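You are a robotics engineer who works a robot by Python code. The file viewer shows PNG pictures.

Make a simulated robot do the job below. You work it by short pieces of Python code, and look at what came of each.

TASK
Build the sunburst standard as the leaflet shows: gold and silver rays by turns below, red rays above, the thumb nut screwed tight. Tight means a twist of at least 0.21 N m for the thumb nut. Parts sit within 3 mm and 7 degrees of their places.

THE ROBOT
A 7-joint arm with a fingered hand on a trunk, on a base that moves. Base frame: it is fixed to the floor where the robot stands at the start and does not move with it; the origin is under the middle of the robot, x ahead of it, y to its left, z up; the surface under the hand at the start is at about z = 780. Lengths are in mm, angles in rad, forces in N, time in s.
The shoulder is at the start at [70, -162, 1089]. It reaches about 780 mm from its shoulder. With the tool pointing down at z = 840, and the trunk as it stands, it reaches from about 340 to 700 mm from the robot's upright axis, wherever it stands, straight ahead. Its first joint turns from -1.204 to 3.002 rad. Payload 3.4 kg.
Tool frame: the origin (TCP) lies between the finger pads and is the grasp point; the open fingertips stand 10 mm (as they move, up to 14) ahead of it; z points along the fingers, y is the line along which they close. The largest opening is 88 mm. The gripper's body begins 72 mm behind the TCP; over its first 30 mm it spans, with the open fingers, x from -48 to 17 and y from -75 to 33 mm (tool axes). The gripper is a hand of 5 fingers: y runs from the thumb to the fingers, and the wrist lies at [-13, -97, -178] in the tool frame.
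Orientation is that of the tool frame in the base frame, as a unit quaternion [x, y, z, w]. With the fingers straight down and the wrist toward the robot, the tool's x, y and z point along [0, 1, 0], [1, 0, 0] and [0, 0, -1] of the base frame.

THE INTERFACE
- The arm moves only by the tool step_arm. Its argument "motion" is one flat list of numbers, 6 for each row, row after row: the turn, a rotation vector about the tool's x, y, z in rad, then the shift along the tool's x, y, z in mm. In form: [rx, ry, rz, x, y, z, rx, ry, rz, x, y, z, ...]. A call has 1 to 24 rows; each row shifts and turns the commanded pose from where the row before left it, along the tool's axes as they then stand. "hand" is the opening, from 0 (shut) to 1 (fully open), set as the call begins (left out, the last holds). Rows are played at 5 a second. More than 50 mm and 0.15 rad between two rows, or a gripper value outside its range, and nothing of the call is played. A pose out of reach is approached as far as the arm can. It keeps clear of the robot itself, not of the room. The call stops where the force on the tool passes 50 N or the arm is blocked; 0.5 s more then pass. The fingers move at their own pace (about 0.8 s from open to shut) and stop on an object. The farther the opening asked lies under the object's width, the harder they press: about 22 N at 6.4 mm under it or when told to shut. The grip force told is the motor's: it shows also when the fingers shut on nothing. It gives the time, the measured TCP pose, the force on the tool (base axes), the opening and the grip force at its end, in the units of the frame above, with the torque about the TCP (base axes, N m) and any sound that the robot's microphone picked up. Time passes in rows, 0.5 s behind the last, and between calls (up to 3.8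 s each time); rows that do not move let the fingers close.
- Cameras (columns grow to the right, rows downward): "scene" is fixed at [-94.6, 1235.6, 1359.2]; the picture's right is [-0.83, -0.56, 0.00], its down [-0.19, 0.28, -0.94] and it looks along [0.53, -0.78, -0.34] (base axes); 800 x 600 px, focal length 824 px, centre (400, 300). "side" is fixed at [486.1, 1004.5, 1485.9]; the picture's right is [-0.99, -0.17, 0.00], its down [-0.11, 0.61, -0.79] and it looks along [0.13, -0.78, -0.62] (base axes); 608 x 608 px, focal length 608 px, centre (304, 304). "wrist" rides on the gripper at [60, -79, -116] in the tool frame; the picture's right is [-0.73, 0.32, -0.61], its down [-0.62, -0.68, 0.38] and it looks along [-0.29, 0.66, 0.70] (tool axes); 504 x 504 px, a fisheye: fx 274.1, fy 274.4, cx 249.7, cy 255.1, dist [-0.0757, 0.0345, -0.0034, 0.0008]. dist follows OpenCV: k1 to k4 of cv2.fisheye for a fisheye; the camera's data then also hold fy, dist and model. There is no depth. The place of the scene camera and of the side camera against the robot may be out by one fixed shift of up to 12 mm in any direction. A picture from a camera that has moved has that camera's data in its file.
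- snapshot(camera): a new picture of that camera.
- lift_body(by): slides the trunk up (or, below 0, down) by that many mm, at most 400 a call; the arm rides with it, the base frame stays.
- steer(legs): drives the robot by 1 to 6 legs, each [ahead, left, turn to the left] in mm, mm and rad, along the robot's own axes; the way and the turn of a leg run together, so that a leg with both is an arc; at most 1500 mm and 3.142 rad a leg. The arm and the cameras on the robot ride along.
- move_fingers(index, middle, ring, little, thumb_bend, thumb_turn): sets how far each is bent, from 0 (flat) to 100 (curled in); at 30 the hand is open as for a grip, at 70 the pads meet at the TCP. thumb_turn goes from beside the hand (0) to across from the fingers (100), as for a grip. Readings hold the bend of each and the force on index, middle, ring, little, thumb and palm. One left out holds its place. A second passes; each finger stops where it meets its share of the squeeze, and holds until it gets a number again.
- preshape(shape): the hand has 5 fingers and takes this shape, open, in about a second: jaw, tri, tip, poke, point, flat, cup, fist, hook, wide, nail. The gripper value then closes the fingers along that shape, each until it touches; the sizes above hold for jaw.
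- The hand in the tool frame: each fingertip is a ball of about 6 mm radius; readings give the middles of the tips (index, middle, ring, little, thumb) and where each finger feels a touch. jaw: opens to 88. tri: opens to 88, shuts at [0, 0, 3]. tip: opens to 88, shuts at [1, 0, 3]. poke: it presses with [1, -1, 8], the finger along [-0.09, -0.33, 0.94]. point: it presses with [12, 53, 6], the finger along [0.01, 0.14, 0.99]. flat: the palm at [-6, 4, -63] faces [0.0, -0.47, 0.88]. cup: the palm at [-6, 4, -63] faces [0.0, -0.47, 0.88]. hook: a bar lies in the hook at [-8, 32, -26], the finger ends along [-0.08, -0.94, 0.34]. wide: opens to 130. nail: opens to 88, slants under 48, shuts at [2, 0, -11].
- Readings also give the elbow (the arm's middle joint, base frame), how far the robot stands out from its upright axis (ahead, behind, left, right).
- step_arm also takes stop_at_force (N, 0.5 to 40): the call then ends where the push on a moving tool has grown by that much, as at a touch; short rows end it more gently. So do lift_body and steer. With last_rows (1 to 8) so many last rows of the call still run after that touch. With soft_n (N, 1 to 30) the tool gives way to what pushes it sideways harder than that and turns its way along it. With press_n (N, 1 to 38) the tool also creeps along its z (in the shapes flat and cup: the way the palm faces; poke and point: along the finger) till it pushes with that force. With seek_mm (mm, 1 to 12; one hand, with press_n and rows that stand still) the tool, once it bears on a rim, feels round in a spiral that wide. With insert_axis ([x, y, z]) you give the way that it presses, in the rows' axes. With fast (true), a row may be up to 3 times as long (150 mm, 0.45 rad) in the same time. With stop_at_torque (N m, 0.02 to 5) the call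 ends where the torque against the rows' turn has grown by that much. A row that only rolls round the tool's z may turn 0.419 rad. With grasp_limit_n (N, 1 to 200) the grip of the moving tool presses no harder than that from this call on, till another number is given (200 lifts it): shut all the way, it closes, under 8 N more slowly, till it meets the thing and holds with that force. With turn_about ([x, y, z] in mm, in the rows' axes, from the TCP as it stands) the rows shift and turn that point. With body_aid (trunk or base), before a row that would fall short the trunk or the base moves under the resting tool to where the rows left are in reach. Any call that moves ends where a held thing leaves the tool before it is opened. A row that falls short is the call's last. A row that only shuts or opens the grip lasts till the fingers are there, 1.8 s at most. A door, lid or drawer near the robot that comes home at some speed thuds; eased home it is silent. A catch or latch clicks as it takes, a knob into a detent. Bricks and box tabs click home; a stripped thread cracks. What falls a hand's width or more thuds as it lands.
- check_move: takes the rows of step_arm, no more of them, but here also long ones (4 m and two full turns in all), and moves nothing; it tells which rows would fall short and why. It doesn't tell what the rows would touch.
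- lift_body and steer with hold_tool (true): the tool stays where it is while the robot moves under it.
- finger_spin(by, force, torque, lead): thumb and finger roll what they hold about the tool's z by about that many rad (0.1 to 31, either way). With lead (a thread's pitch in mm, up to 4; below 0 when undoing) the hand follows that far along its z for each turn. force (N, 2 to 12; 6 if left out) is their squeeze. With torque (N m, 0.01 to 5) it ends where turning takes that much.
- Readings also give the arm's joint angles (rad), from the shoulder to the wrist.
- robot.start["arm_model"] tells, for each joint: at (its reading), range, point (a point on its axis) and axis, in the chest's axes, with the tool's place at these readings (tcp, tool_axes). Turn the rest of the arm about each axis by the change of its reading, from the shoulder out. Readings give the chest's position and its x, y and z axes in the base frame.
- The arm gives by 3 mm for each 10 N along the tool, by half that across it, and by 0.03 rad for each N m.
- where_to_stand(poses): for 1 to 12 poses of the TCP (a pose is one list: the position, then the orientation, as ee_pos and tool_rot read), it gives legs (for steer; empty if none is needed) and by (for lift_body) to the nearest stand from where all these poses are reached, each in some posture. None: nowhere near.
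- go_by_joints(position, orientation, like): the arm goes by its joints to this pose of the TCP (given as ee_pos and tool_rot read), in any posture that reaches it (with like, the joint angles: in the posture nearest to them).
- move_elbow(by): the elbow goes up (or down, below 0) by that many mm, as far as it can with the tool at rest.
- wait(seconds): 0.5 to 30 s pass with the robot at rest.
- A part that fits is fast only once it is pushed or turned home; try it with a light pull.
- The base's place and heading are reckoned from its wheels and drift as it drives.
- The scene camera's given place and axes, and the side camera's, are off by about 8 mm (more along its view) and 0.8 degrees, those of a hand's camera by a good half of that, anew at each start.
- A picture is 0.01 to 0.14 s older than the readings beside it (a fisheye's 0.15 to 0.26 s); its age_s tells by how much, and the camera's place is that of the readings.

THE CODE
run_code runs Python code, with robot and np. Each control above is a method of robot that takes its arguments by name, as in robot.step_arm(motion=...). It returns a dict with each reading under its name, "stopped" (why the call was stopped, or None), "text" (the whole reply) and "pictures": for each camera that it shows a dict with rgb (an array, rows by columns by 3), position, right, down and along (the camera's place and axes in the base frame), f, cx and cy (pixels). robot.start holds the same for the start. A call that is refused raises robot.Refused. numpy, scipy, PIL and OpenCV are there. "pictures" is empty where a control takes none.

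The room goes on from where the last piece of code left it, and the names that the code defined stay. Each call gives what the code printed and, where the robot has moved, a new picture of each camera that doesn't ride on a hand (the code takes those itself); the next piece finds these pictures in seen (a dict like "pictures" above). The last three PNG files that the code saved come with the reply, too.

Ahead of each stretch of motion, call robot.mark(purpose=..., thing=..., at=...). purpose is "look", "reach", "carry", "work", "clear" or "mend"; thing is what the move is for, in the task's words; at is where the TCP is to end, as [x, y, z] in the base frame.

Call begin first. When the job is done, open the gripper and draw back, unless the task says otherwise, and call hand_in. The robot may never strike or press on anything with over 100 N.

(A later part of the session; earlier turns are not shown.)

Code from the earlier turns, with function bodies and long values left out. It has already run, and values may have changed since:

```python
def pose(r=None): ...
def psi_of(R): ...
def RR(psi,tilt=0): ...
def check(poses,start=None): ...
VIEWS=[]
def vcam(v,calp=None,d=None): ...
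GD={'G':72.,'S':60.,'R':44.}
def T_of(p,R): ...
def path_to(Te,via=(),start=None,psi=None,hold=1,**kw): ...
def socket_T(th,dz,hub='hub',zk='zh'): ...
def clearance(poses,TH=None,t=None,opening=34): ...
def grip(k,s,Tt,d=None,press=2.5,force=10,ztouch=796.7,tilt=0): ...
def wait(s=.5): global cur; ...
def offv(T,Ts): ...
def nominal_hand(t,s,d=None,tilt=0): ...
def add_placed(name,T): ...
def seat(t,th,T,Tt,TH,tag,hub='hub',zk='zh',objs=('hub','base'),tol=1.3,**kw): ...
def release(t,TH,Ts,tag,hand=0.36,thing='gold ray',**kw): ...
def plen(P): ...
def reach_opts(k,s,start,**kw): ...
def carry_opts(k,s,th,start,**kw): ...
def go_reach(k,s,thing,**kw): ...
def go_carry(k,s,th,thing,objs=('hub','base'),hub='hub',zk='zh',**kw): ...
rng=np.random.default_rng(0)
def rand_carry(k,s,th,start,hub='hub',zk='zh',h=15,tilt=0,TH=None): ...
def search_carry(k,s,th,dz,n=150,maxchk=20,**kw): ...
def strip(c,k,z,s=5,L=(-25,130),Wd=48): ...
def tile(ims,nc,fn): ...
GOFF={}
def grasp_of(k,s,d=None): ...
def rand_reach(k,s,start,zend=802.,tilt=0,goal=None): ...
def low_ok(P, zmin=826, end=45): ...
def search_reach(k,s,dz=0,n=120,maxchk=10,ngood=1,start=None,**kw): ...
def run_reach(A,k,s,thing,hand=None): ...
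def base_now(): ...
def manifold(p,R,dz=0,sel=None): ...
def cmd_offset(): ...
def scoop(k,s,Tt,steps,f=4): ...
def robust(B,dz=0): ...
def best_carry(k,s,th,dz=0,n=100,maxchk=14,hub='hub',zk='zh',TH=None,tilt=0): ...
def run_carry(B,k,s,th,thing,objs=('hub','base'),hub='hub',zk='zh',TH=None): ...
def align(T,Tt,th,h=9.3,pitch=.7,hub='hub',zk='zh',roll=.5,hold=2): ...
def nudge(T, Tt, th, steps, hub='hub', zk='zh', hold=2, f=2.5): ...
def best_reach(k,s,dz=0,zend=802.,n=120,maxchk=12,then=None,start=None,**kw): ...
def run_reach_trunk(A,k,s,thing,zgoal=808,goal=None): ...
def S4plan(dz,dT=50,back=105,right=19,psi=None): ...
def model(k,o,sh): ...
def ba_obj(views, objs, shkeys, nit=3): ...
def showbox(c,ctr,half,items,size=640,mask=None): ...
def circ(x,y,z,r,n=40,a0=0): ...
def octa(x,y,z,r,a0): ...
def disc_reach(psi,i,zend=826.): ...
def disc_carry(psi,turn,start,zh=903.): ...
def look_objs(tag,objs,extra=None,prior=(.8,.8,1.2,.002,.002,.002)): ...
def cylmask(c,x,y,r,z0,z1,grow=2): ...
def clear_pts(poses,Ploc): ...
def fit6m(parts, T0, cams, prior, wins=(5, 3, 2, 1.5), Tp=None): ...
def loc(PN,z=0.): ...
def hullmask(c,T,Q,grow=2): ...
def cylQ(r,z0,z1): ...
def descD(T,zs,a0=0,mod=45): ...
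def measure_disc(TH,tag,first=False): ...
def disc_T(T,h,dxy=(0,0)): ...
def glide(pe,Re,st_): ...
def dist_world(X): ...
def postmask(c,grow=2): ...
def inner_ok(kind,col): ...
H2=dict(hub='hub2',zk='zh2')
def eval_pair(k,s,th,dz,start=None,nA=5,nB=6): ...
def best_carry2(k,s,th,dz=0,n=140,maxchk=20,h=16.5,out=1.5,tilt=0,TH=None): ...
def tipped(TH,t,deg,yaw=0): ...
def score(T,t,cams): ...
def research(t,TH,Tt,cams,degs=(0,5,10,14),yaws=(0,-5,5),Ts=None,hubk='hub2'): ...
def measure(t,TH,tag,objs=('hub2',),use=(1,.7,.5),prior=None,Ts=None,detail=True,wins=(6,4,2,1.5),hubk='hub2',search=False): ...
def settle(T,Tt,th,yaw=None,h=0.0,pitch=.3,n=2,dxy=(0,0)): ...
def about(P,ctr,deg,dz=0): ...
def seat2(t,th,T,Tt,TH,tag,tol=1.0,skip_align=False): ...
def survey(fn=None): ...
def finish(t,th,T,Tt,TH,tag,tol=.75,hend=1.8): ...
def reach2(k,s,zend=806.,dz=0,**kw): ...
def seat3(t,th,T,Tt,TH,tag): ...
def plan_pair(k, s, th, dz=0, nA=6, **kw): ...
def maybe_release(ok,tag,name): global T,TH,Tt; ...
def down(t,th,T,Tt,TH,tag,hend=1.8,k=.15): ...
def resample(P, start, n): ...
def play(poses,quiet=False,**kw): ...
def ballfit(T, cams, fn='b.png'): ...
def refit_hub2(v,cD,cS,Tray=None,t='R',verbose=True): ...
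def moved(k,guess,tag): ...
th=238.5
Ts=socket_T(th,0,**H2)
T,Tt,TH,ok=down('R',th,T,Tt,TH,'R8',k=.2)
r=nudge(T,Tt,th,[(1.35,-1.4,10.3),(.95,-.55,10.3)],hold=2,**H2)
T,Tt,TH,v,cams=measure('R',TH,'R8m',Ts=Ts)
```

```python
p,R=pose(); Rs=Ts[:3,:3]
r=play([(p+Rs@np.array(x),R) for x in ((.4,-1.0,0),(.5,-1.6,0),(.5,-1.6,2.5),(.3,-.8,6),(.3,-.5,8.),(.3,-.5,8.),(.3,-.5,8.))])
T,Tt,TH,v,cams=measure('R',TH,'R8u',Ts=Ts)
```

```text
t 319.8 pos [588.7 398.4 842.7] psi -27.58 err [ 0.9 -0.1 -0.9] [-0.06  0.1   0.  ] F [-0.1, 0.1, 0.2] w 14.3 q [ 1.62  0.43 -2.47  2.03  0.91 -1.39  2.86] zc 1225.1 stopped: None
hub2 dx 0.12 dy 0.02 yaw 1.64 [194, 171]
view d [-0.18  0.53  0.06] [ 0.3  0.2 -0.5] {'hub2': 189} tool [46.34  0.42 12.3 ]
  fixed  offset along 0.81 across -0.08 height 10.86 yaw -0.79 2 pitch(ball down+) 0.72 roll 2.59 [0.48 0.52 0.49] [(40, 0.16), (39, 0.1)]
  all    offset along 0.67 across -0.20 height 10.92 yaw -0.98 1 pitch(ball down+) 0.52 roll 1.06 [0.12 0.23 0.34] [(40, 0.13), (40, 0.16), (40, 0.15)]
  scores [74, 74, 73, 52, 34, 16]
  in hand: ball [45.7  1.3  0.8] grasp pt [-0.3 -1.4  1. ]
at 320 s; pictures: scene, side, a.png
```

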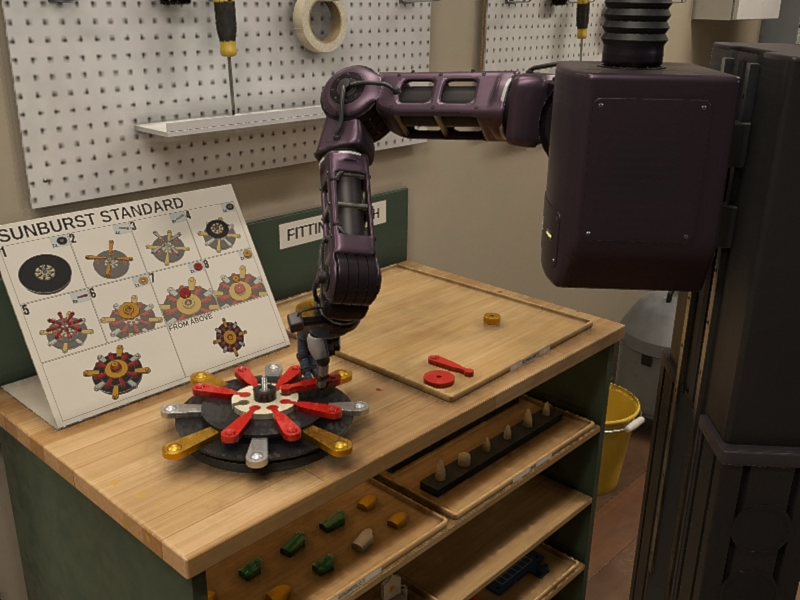

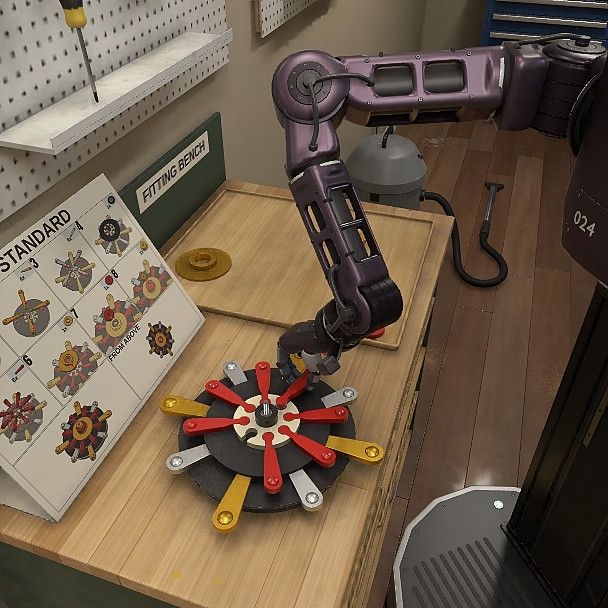

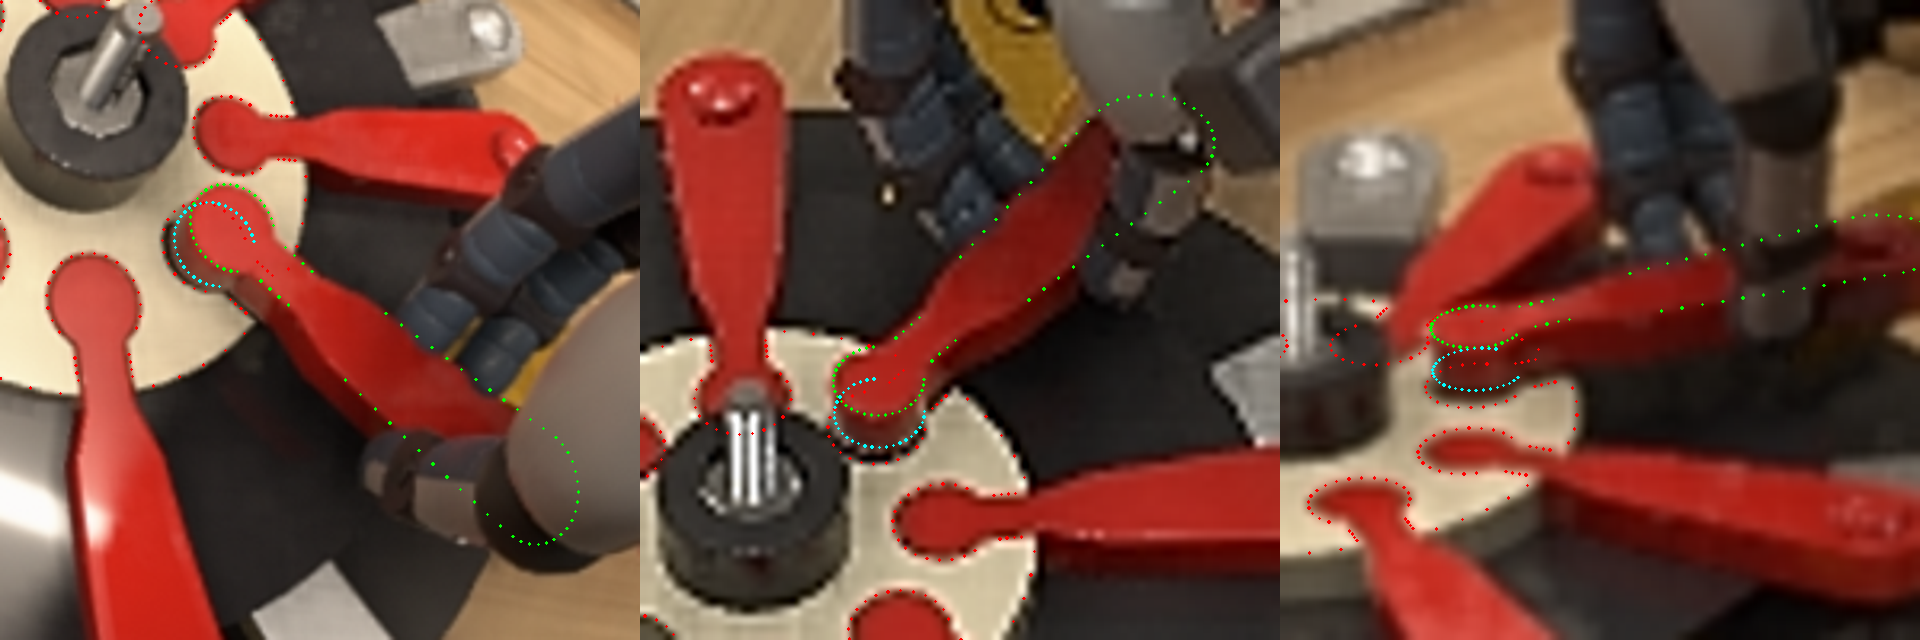

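```python
robot.mark(purpose='carry',thing='red ray',at=[589.,399.,834.])
r=nudge(T,Tt,th,[(0.,.1,10.4),(-.1,.15,9.2),(-.1,.15,7.3)],hold=1,**H2)
T,Tt,TH,v,cams=measure('R',TH,'R8v',Ts=Ts)
```

```text
t 320.8 pos [588.9 398.9 840.1] psi -27.58 err [-0.5  0.   1. ] [0. 0. 0.] F [0.3, 0.7, 0.5] w 14.3 q [ 1.61  0.43 -2.47  2.02  0.91 -1.39  2.86] zc 1225.1 stopped: None
hub2 dx 0.12 dy 0.03 yaw 1.63 [187, 150]
view d [0.64 0.86 0.23] [ 0.7 -0.2 -0.5] {'hub2': 187} tool [45.05  0.93  9.84]
  fixed  offset along 0.03 across 0.54 height 7.69 yaw -1.15 9 pitch(ball down+) 0.96 roll 1.51 [0.48 0.52 0.5 ] [(41, 0.15), (40, 0.2)]
  all    offset along -0.57 across 0.69 height 7.91 yaw -1.17 1 pitch(ball down+) 0.58 roll 1.41 [0.12 0.25 0.37] [(41, 0.13), (39, 0.13), (38, 0.32)]
  scores [73, 72, 72, 72, 72, 38]
  in hand: ball [45.6  1.7  1.4] grasp pt [-0.3 -1.2  1.5]
at 321 s; pictures: scene, side, a.png
```

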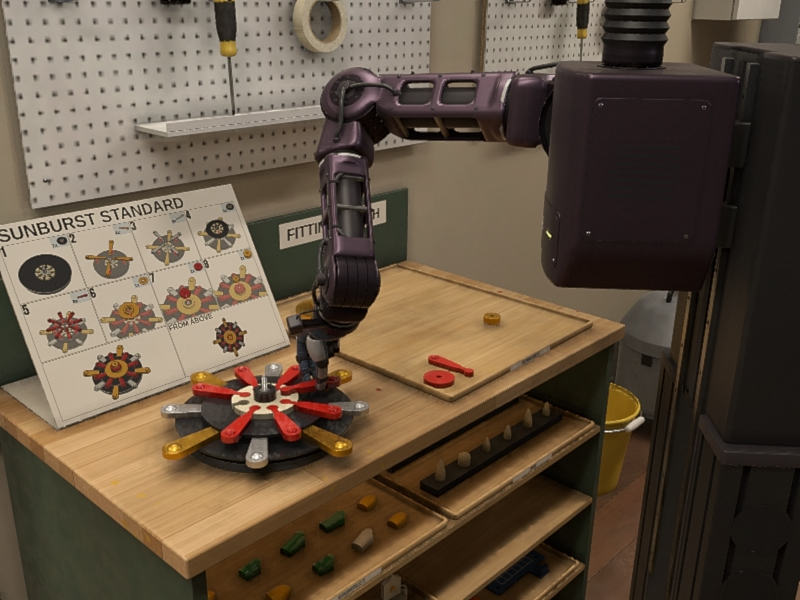

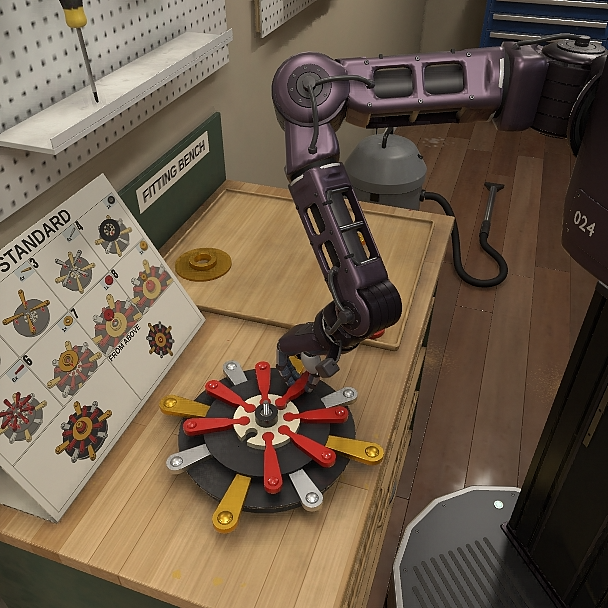

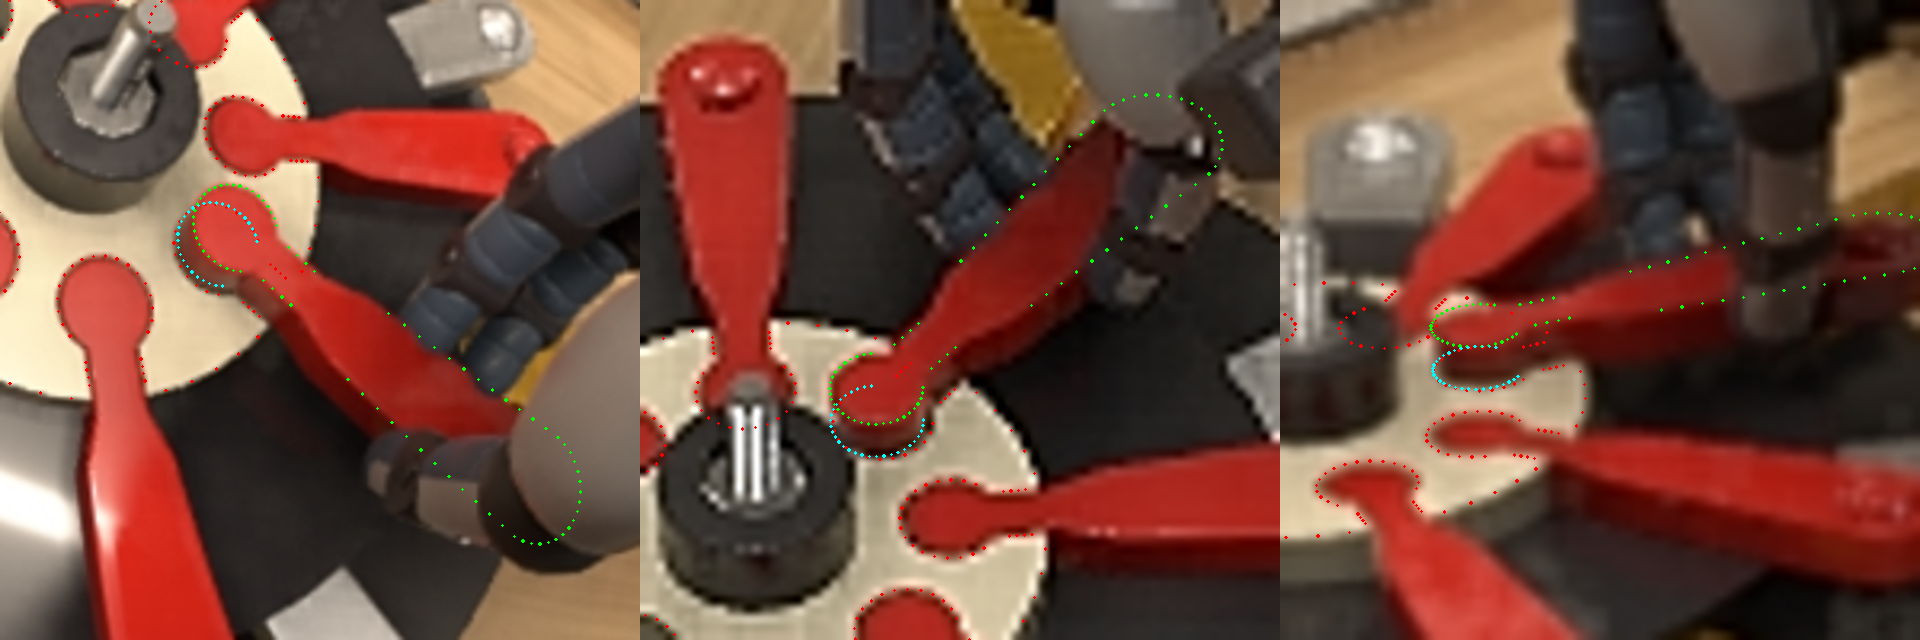

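```python
r=nudge(T,Tt,th,[(-.3,.4,6.4),(-.2,.3,4.4),(-.2,.1,2.2),(-.2,-.6,2.),(-.2,-1.3,2.)],hold=1,**H2)
T,Tt,TH,v,cams=measure('R',TH,'R8w',Ts=Ts)
```

```text
t 322.2 pos [588.  399.6 835.5] psi -27.74 err [1.  0.  1.3] [-0.   -0.   -0.16] F [0.2, -0.8, 1.3] w 13.3 q [ 1.59  0.42 -2.47  2.    0.9  -1.39  2.87] zc 1225.1 stopped: None
hub2 dx -0.23 dy 0.08 yaw 0.62 [182, 144]
view d [-0.56  0.37 -2.  ] [0.1 2.1 1.6] {'hub2': 191} tool [45.82  0.62  2.98]
  fixed  offset along 0.87 across 0.72 height 0.69 yaw -1.69 4 pitch(ball down+) -0.27 roll -3.48 [0.5  0.6  0.55] [(40, 0.19), (24, 0.08)]
  all    offset along -0.13 across -0.23 height 1.35 yaw -0.31 6 pitch(ball down+) -0.67 roll -0.49 [0.14 0.37 0.55] [(43, 0.2), (40, 0.22), (25, 0.25)]
  scores [63, 63, 62, 62, 61, 61]
  in hand: ball [45.9  1.9  1. ] grasp pt [ 0.1 -1.1  2.2]
at 322 s; pictures: scene, side, a.png
```

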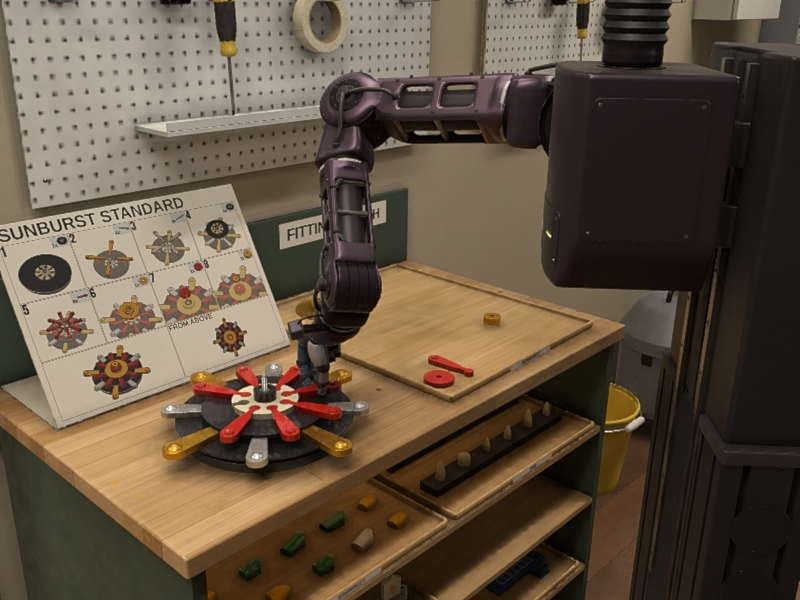

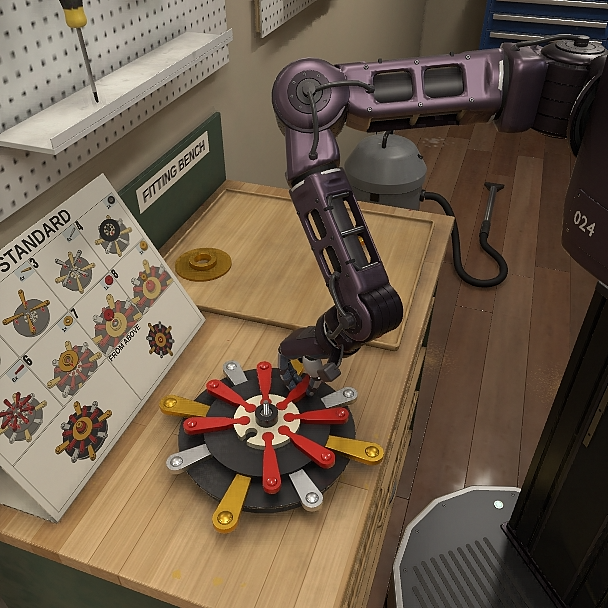

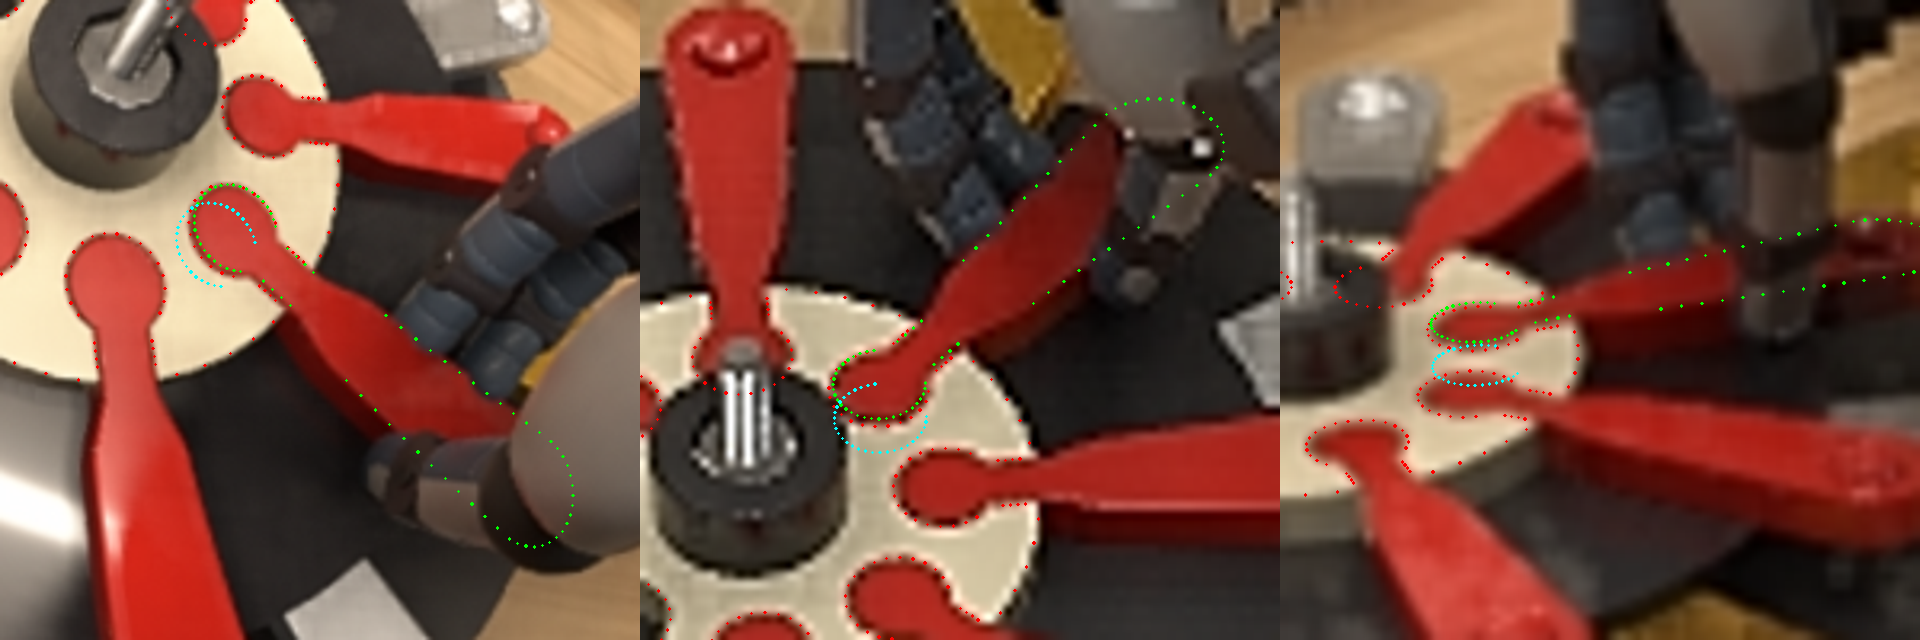

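```python
T,Tt,TH,v,cams=release('R',TH,Ts,'R8rel',hand=0.33,thing='red ray'); add_placed('pR238',T)
GD['R']=47; GOFF['R1']=-1.8; DZ=80
g1,a1=grasp_of('R1',1); print(g1,a1)
tile([strip(vcam(v_),'R1',794) for v_ in VIEWS if v_['c'].get('tag') in('atR2','atR3')],2,'b.png')
p,R=pose(); st=(p+[0,0,8],R); C=[]; a0=psi_of(R)
for i in range(200):
    via=[(p[0],p[1],rng.uniform(870,900),a0),(rng.uniform(560,680),rng.uniform(230,340),rng.uniform(880,895),rng.uniform(-10,60))]
    A=[st]+path_to(T_of(np.r_[g1,807+DZ],RR(a1)),via,st,psi=a1,hold=0)
    if min(clearance(A[1:]).values())>=20: C.append((len(A)+plen(A)/100,A,via))
C.sort(key=lambda x:x[0])
for sc,A,via in C[:40]:
    c_=robust(A); print(round(sc,1),np.round(via).tolist(),c_[:70])
    if not c_: break
Asub=[A[i] for i in np.linspace(0,len(A)-1,11).round().astype(int)]; st2=(np.r_[g1,796.],RR(a1)); CB=[]
for j in range(100):
    B,via=rand_carry('R1',1,58.5,st2,h=17.5,**H2)
    if low_ok([st2]+B,end=60) and min(clearance(B[:-4],nominal_hand('R',1),'R',24).values())>=16: CB.append((len(B)+plen(B)/100,B,via))
CB.sort(key=lambda x:x[0])
for sc,B,via in CB[:6]:
    out=[]
    for dz in (-DZ-14,-DZ,-DZ+14):
        Q=Asub+[(q-[0,0,dz],Q_) for q,Q_ in [st2]+[B[i] for i in np.linspace(1,len(B)-1,11).round().astype(int)]+[(B[-1][0]-[0,0,18],B[-1][1])]]
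        c_=check(Q); out.append(c_[c_.find('('):][:26])
    print(round(sc,1),np.round(via)[1:,:4].tolist(),out)
```

```text
t 323.8 [587.9, 399.6, 835.6] F [0.5, -0.3, -0.3] M [-0.01, 0.0, 0.03] w 29.2 grip 0.0 [0.0, 0.0, 0.0, 0.0, 0.1, 0.0] tips [[7.0, 20.5, 3.1], [-7.9, 21.3, 2.5], [0.4, -20.4, 3.1]] touch None None {'mean force': [-0.13, -0.15, 0.02]}
hub2 dx -0.31 dy 0.12 yaw 0.35 [184, 143]
view d [-0.39  0.46 -1.97] [0.2 1.9 0.9] {'hub2': 192} tool [45.73  1.05  3.1 ]
  fixed  offset along 0.25 across 0.82 height -0.50 yaw -0.77 9 pitch(ball down+) 0.69 roll 1.58 [0.5  0.53 0.58] [(47, 0.09), (34, 0.13)]
  all    offset along 0.09 across 0.81 height -0.35 yaw -0.93 5 pitch(ball down+) 0.59 roll 1.68 [0.16 0.35 0.55] [(49, 0.19), (47, 0.11), (36, 0.21)]
  scores [78, 77, 77, 76, 76, 75]
  in hand: ball [45.6  2.8  2.8] grasp pt [-0.2 -1.   3. ]
[514.25934559 146.65909535] 85.66875602099367
20.8 [[588.0, 400.0, 874.0, -28.0], [561.0, 231.0, 881.0, 47.0]] 
20.8 [[569.0, 270.0, 859.0, 111.0], [698.0, 429.0, 886.0, 148.0], [672.0, 544.0, 866.0, 151.0]] ['', '', '']
22.1 [[692.0, 289.0, 873.0, 134.0], [676.0, 550.0, 904.0, 151.0]] ['', '', '']
23.4 [[751.0, 299.0, 868.0, 132.0], [686.0, 567.0, 871.0, 151.0]] ['', '', '']
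25.3 [[687.0, 304.0, 859.0, 93.0], [675.0, 441.0, 908.0, 148.0], [682.0, 561.0, 911.0, 151.0]] ['', '', '']
25.4 [[651.0, 257.0, 860.0, 149.0], [732.0, 427.0, 903.0, 142.0], [680.0, 557.0, 891.0, 151.0]] ['', '', '']
25.5 [[580.0, 352.0, 872.0, 97.0], [746.0, 455.0, 903.0, 154.0], [682.0, 560.0, 895.0, 151.0]] ['(row 20: joint 5, 6 at its', '(row 20: joint 5, 6 at its', '(row 20: joint 5, 6 at its']
at 324 s; pictures: scene, side, a.png, b.png
```

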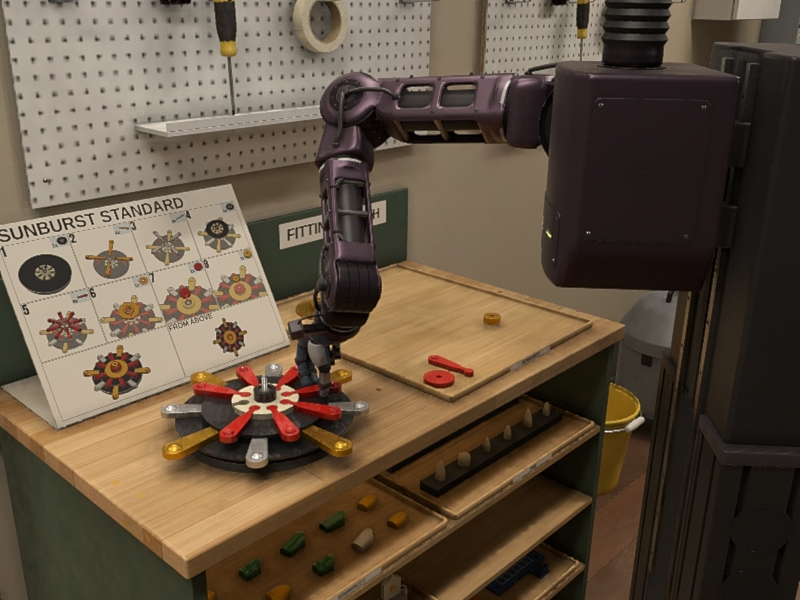

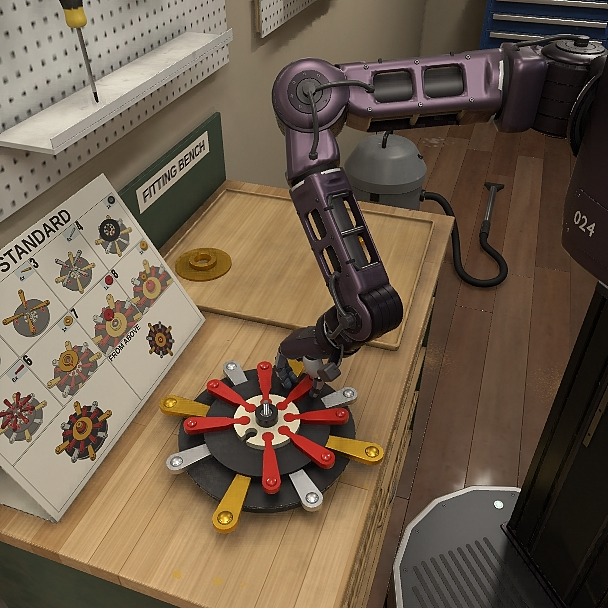

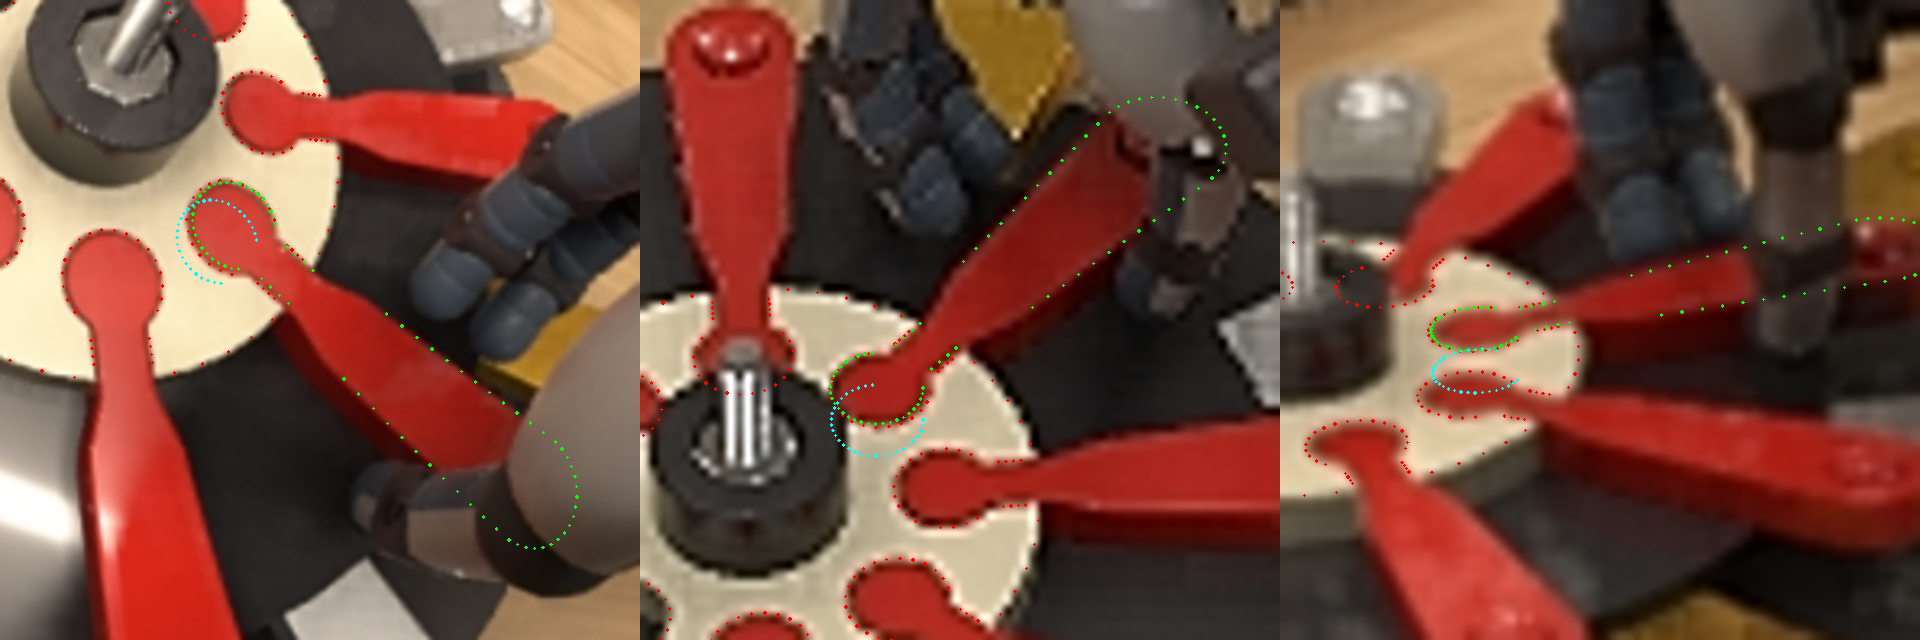

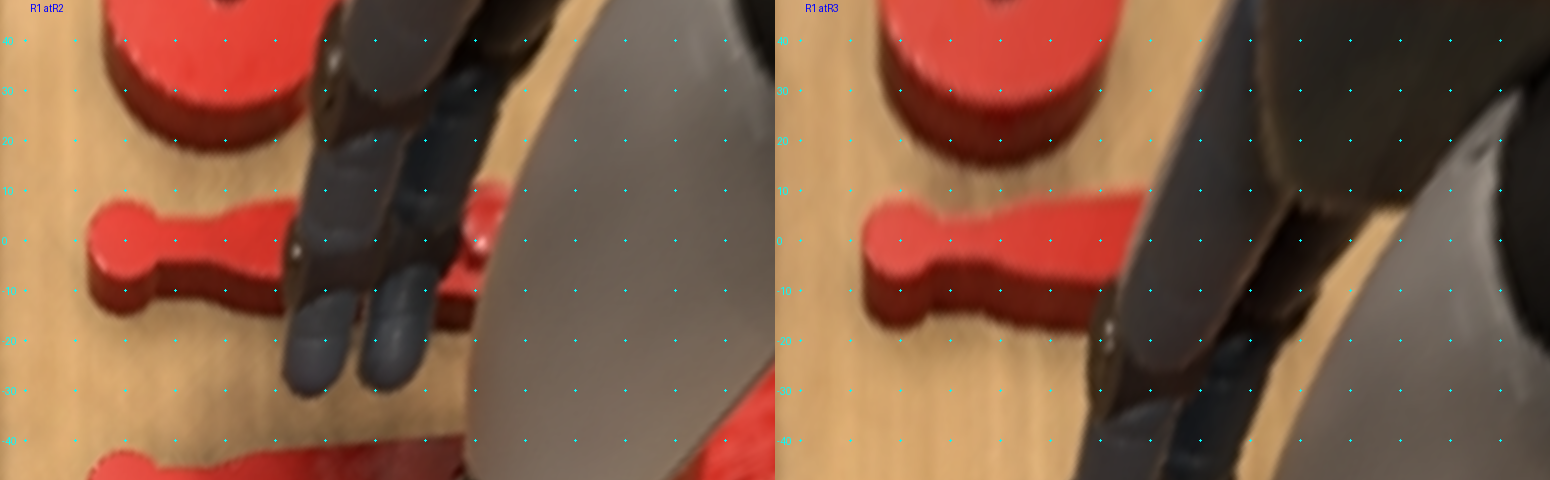

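```python
v,Tt=run_reach_trunk(A,'R1',1,'red ray',zgoal=809); survey(); GD['R']=49; GOFF['R1']=-1.5
print(grasp_of('R1',1)); tile([strip(vcam(v),'R1',794)],1,'b.png')
```

```text
t 328.3 pos [513.1 146.6 886.4] psi 85.64 err [-1.2 -0.1 -0.6] [ 0.33 -0.47 -0.03] F [-0.5, -0.6, 0.4] w 29.2 q [ 1.18  1.94 -1.95  2.1   2.19 -0.54 -1.48] zc 1216.7 stopped: None
elbow [355.3, -61.2, 1238.0]
lift [511.9, 148.1, 807.5] [146.5, 344.3, 1138.7] None
t 330.3 [512.2, 148.1, 807.3] w 29.2 [0.0, 0.0, 0.1, 0.1, 0.0, 0.0] [[7.0, 20.5, 3.1], [-7.9, 21.3, 2.5], [0.4, -20.4, 3.1]] None [0.02, 0.08, 0.25]
view d [ 0.51 -0.49 -0.56] [-0.6 -0.6 -0.7] {'R1': 50, 'cap': 40}
[512.8 147.5 806.7] [514.3 146.7] 85.7
hub2 dx -0.32 dy 0.12 yaw 0.33 [208, 185]
pR103 offset along -0.06 across 0.09 height 0.46 yaw 0.96 [(80, 0.15), (68, 0.19)]
pR13 offset along 0.06 across -0.44 height 0.64 yaw 0.06 [(78, 0.16), (59, 0.28)]
pR148 offset along -0.04 across 0.22 height 0.43 yaw 1.13 [(80, 0.12), (64, 0.15)]
pR193 offset along -0.09 across 0.56 height 0.31 yaw -0.78 [(77, 0.11), (65, 0.24)]
pR238 offset along 0.09 across 0.30 height 0.35 yaw -0.12 [(72, 0.16), (58, 0.24)]
pR283 offset along -0.03 across -0.42 height 0.53 yaw -0.33 [(53, 0.07), (45, 0.13)]
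pR328 offset along -0.25 across -0.33 height 0.77 yaw 1.62 [(68, 0.15), (39, 0.16)]
(array([516.25553723, 146.6339547 ]), np.float64(85.66875602099367))
at 330 s; pictures: scene, side, a.png, b.png
```

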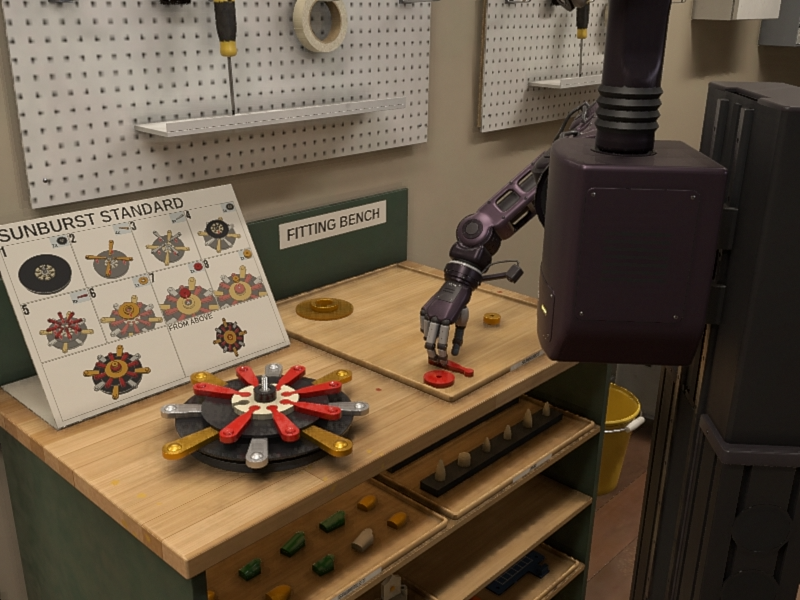

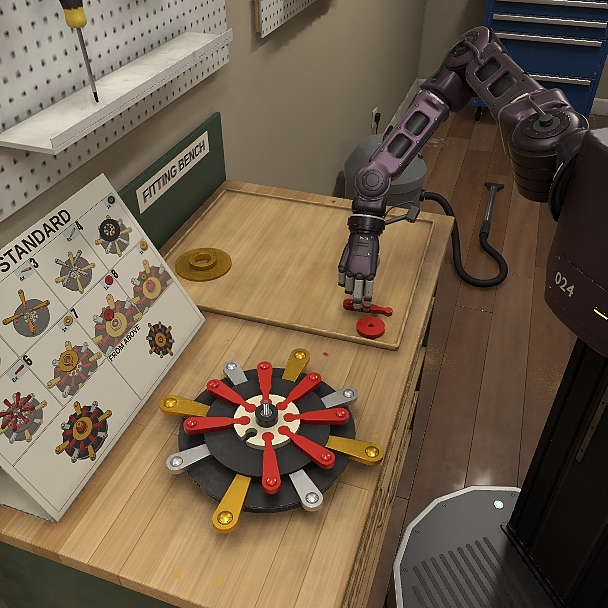

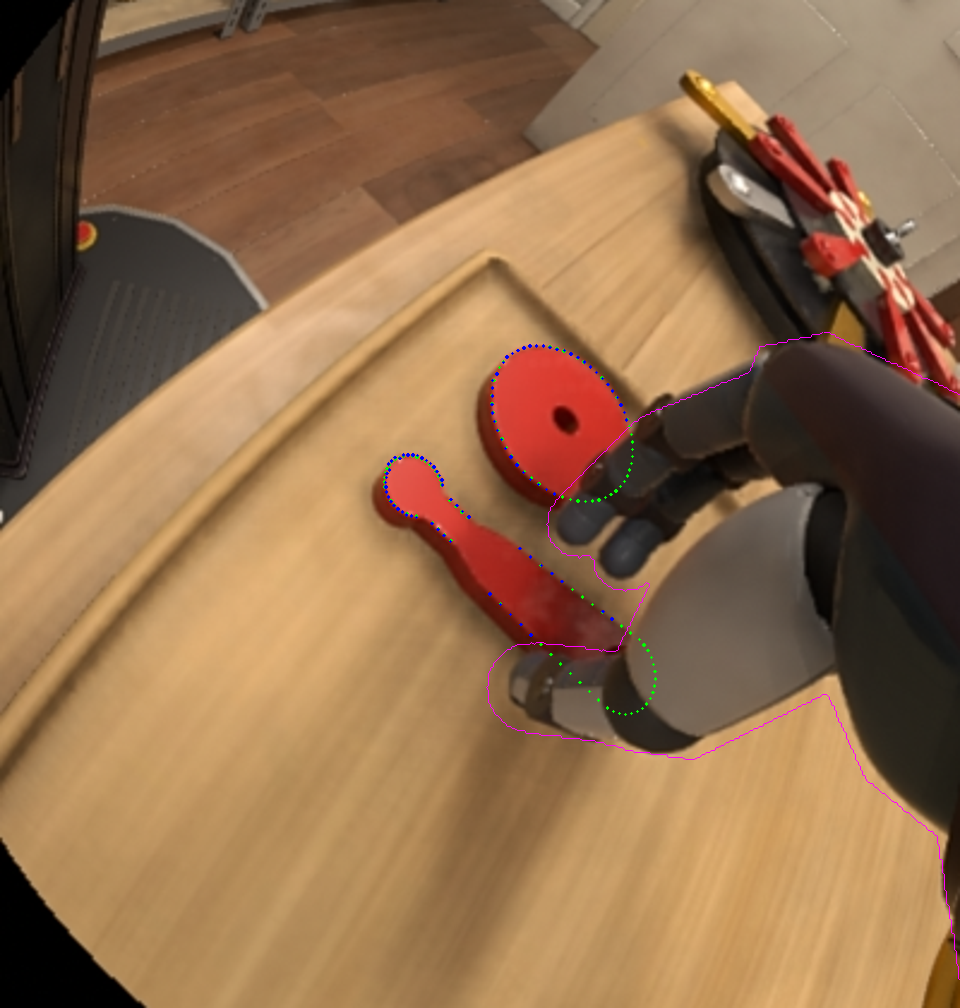

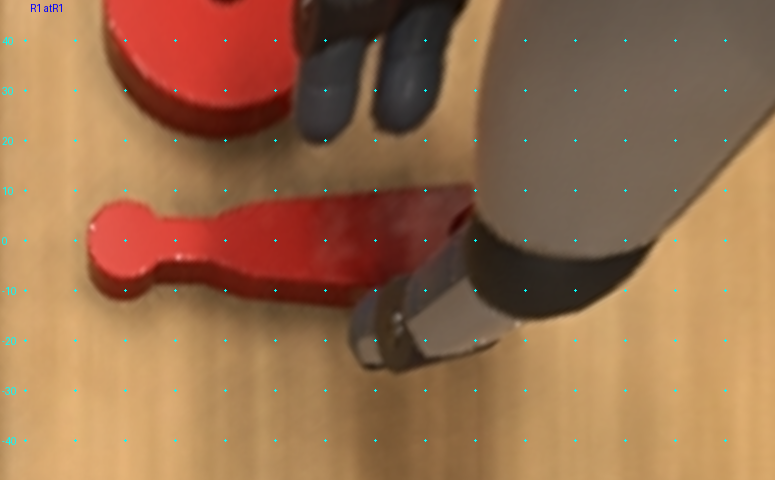

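```python
r=grip('R1',1,Tt,ztouch=795.4)
assert r['finger forces'][4]>5
th=58.5; Ts=socket_T(th,0,**H2); B=best_carry2('R1',1,th,h=17.5,out=1.,n=250,maxchk=30)
print(np.array([[*q,psi_of(Q)] for q,Q in B]).round(0))
T,Tt,TH,v,cams=run_carry(B,'R1',1,th,'red ray',objs=('hub2',),**H2)
```

```text
t 331.9 [515.6, 147.0, 795.6] F [-0.7, -0.1, 1.3] M [-0.04, 0.02, 0.03] w 29.3 grip 0.0 [0.5, 0.0, 0.0, 0.0, 0.8, 0.1] tips [[7.0, 20.5, 3.1], [-7.9, 21.3, 2.5], [0.4, -20.4, 3.1]] touch [[10.2, 20.8, 10.0], None, None, None, [3.7, -23.7, 10.3]] None {'mean force': [-0.36, -0.11, 0.42]}
t 333.2 [515.8, 147.1, 795.6] F [0.9, -0.3, 1.2] M [0.02, 0.02, 0.0] w 16.5 grip 9.8 [5.3, 3.9, 0.0, 0.0, 8.3, 0.1] tips [[7.4, 12.6, 3.6], [-8.6, 13.5, 2.2], [0.3, -13.1, 2.4]] touch [[6.4, 10.0, 4.0], [-8.2, 10.3, 3.4], None, None, [0.9, -8.9, 2.5]] None {'mean force': [0.22, -0.22, 2.01]}
carry 0 22.0 [[516.0, 147.0, 845.0, 86.0], [675.0, 340.0, 869.0, 128.0], [684.0, 563.0, 903.0, 151.0]] 9 
[[516. 147. 802.  86.]
 [520. 152. 820.  87.]
 [541. 178. 841.  92.]
 [566. 207. 851.  99.]
 [591. 237. 856. 105.]
 [615. 269. 860. 112.]
 [636. 302. 865. 118.]
 [654. 337. 869. 124.]
 [667. 374. 875. 130.]
 [676. 412. 880. 135.]
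 [679. 451. 886. 140.]
 [680. 490. 890. 144.]
 [678. 529. 885. 148.]
 [671. 541. 861. 151.]
 [667. 536. 849. 151.]
 [667. 536. 849. 151.]
 [667. 536. 849. 151.]]
t 337.5 pos [668.1 535.6 848.6] psi 151.18 err [ 1.  -0.5 -0.3] [ 0.31 -0.08  0.02] F [1.1, 0.6, -0.3] w 16.0 q [ 1.53  0.34 -2.04  0.79  2.55 -1.37 -1.92] zc 1138.2 stopped: None
[4.0, 4.5, 0.0, 0.0, 8.3, 0.1] [[6.2, 8.7, 2.6], [-8.3, 10.4, 2.5], None, None, [-1.0, -9.8, 2.3]] elbow [585.0, 318.5, 1111.7]
hub2 dx -0.36 dy 0.13 yaw 0.35 [143, 146]
view d [0.31 1.09 0.21] [ 0.9 -0.4  0.8] {'hub2': 179} tool [51.16  0.71 18.44]
  fixed  offset along 1.28 across -1.64 height 15.91 yaw 2.77 pitch(ball down+) 1.70 roll -3.62 [0.63 1.93 1.12] [(0, 0), (52, 0.14)]
  all    offset along 2.69 across 0.22 height 17.02 yaw 0.56 pitch(ball down+) 0.46 roll -1.44 [0.14 0.17 0.23] [(42, 0.22), (0, 0), (51, 0.29)]
  scores [52, 51, 51, 51, 45, 37]
  in hand: ball [48.4  1.6  1.1] grasp pt [-0.5 -0.   1. ]
at 337 s; pictures: scene, side, a.png
```

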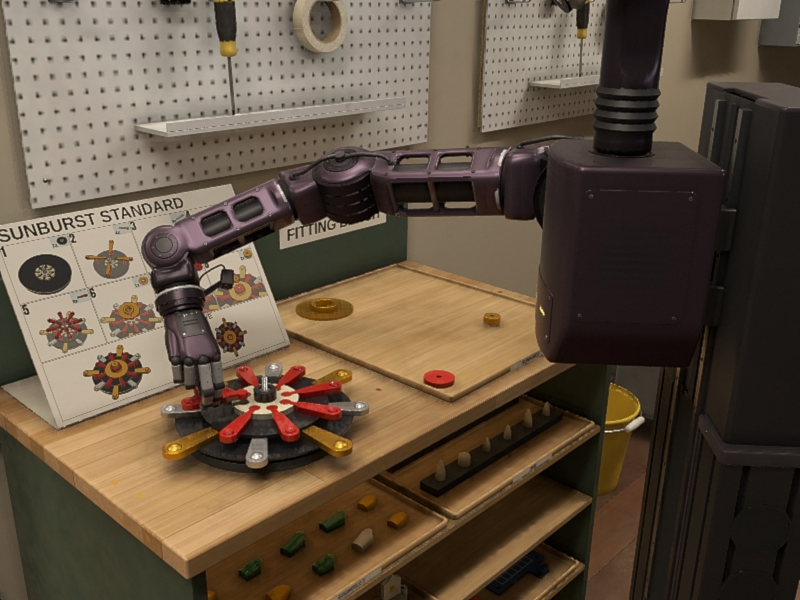

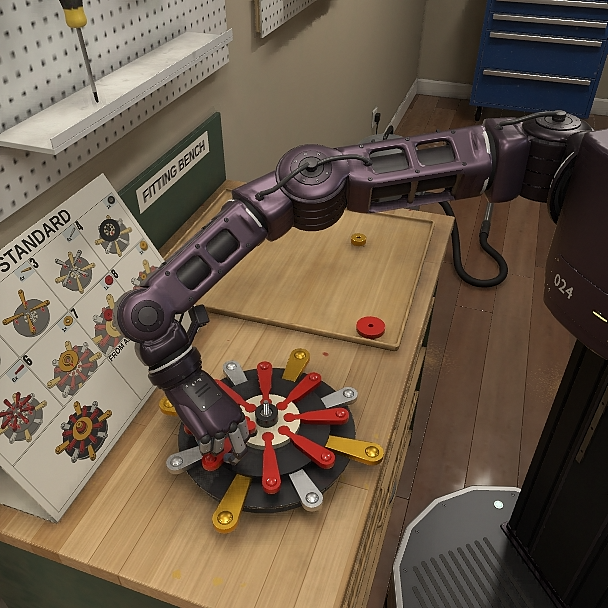

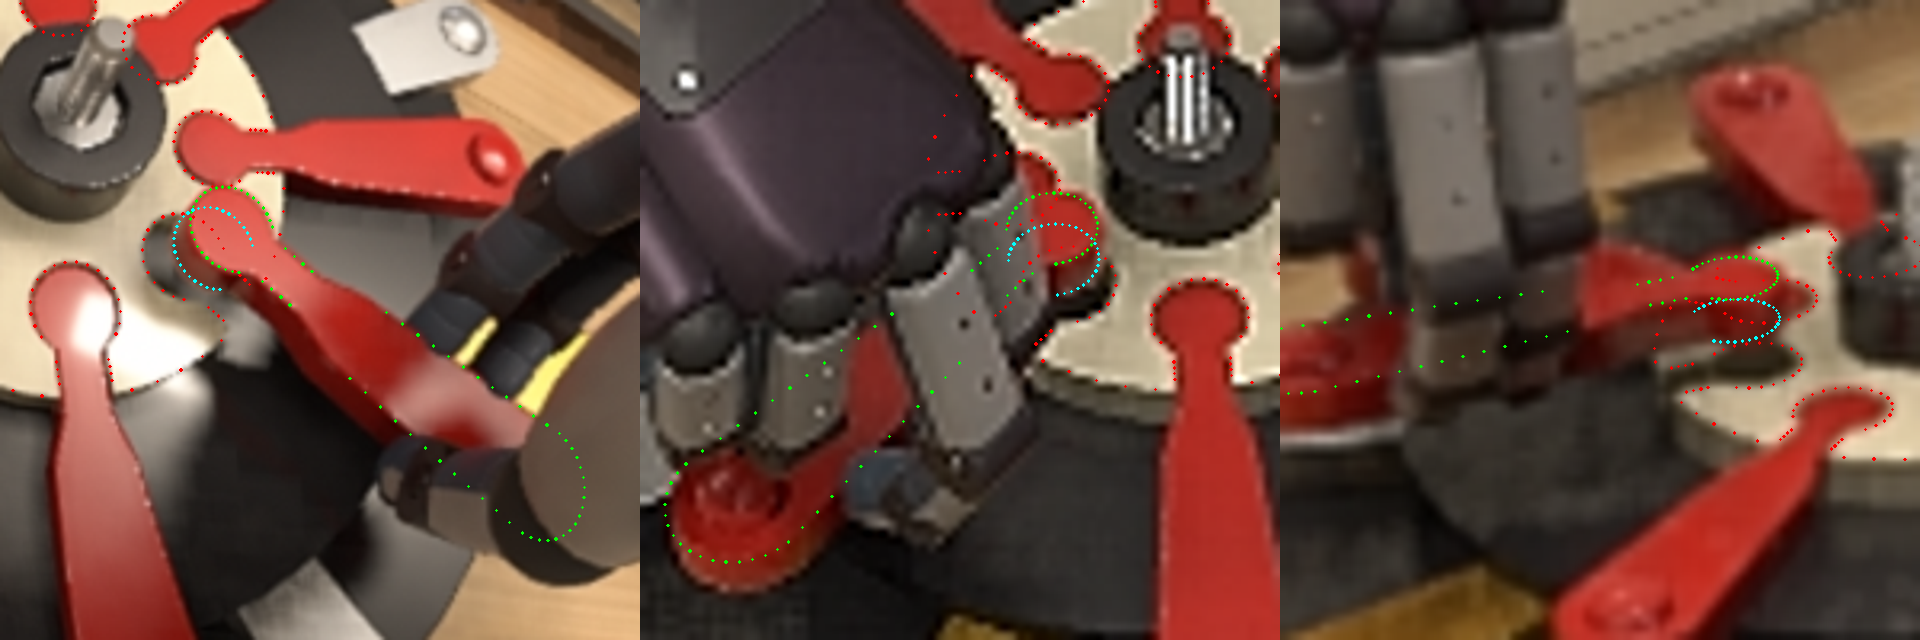

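```python
T2=ballfit(T,cams); r=align(T2,Tt,th,h=10.8,pitch=1.2,**H2)
T,Tt,TH,v,cams=measure('R',np.linalg.inv(Tt)@T2,'R1b',Ts=Ts); T2=ballfit(T,cams)
```

```text
ball   offset along 2.51 across 0.18 height 17.13 yaw 0.70 pitch(ball down+) 0.36 roll -1.34 [0.14 0.14 0.18] [(41, 0.26), (24, 0.15), (51, 0.29)]
t 338.5 pos [666.3 533.7 843.9] psi 150.67 err [-1.2  0.7  0.9] [-0.2  -0.03  0.18] F [-0.4, -0.1, -0.8] w 16.0 q [ 1.52  0.36 -2.03  0.82  2.55 -1.34 -1.92] zc 1138.2 stopped: None
hub2 dx -0.39 dy 0.13 yaw 0.37 [138, 132]
view d [ 0.5  -0.21  0.14] [ 0.2 -0.9  0.8] {'hub2': 180} tool [47.57  0.3  13.59]
  fixed  offset along -1.60 across -0.11 height 11.46 yaw 0.70 pitch(ball down+) 1.23 roll -4.58 [0.65 1.11 0.75] [(3, 0.14), (57, 0.31)]
  all    offset along -1.01 across -0.03 height 11.99 yaw 0.60 pitch(ball down+) 0.63 roll -1.28 [0.13 0.19 0.26] [(42, 0.21), (4, 0.14), (56, 0.42)]
  scores [52, 52, 51, 51, 51, 9]
  in hand: ball [48.6  1.4  0.7] grasp pt [-0.4  0.2  1.1]
  ball   offset along -0.93 across 0.46 height 11.26 yaw 0.25 pitch(ball down+) 1.19 roll -0.71 [0.13 0.14 0.19] [(42, 0.19), (26, 0.16), (55, 0.35)]
at 339 s; pictures: scene, side, a.png, b.png
```

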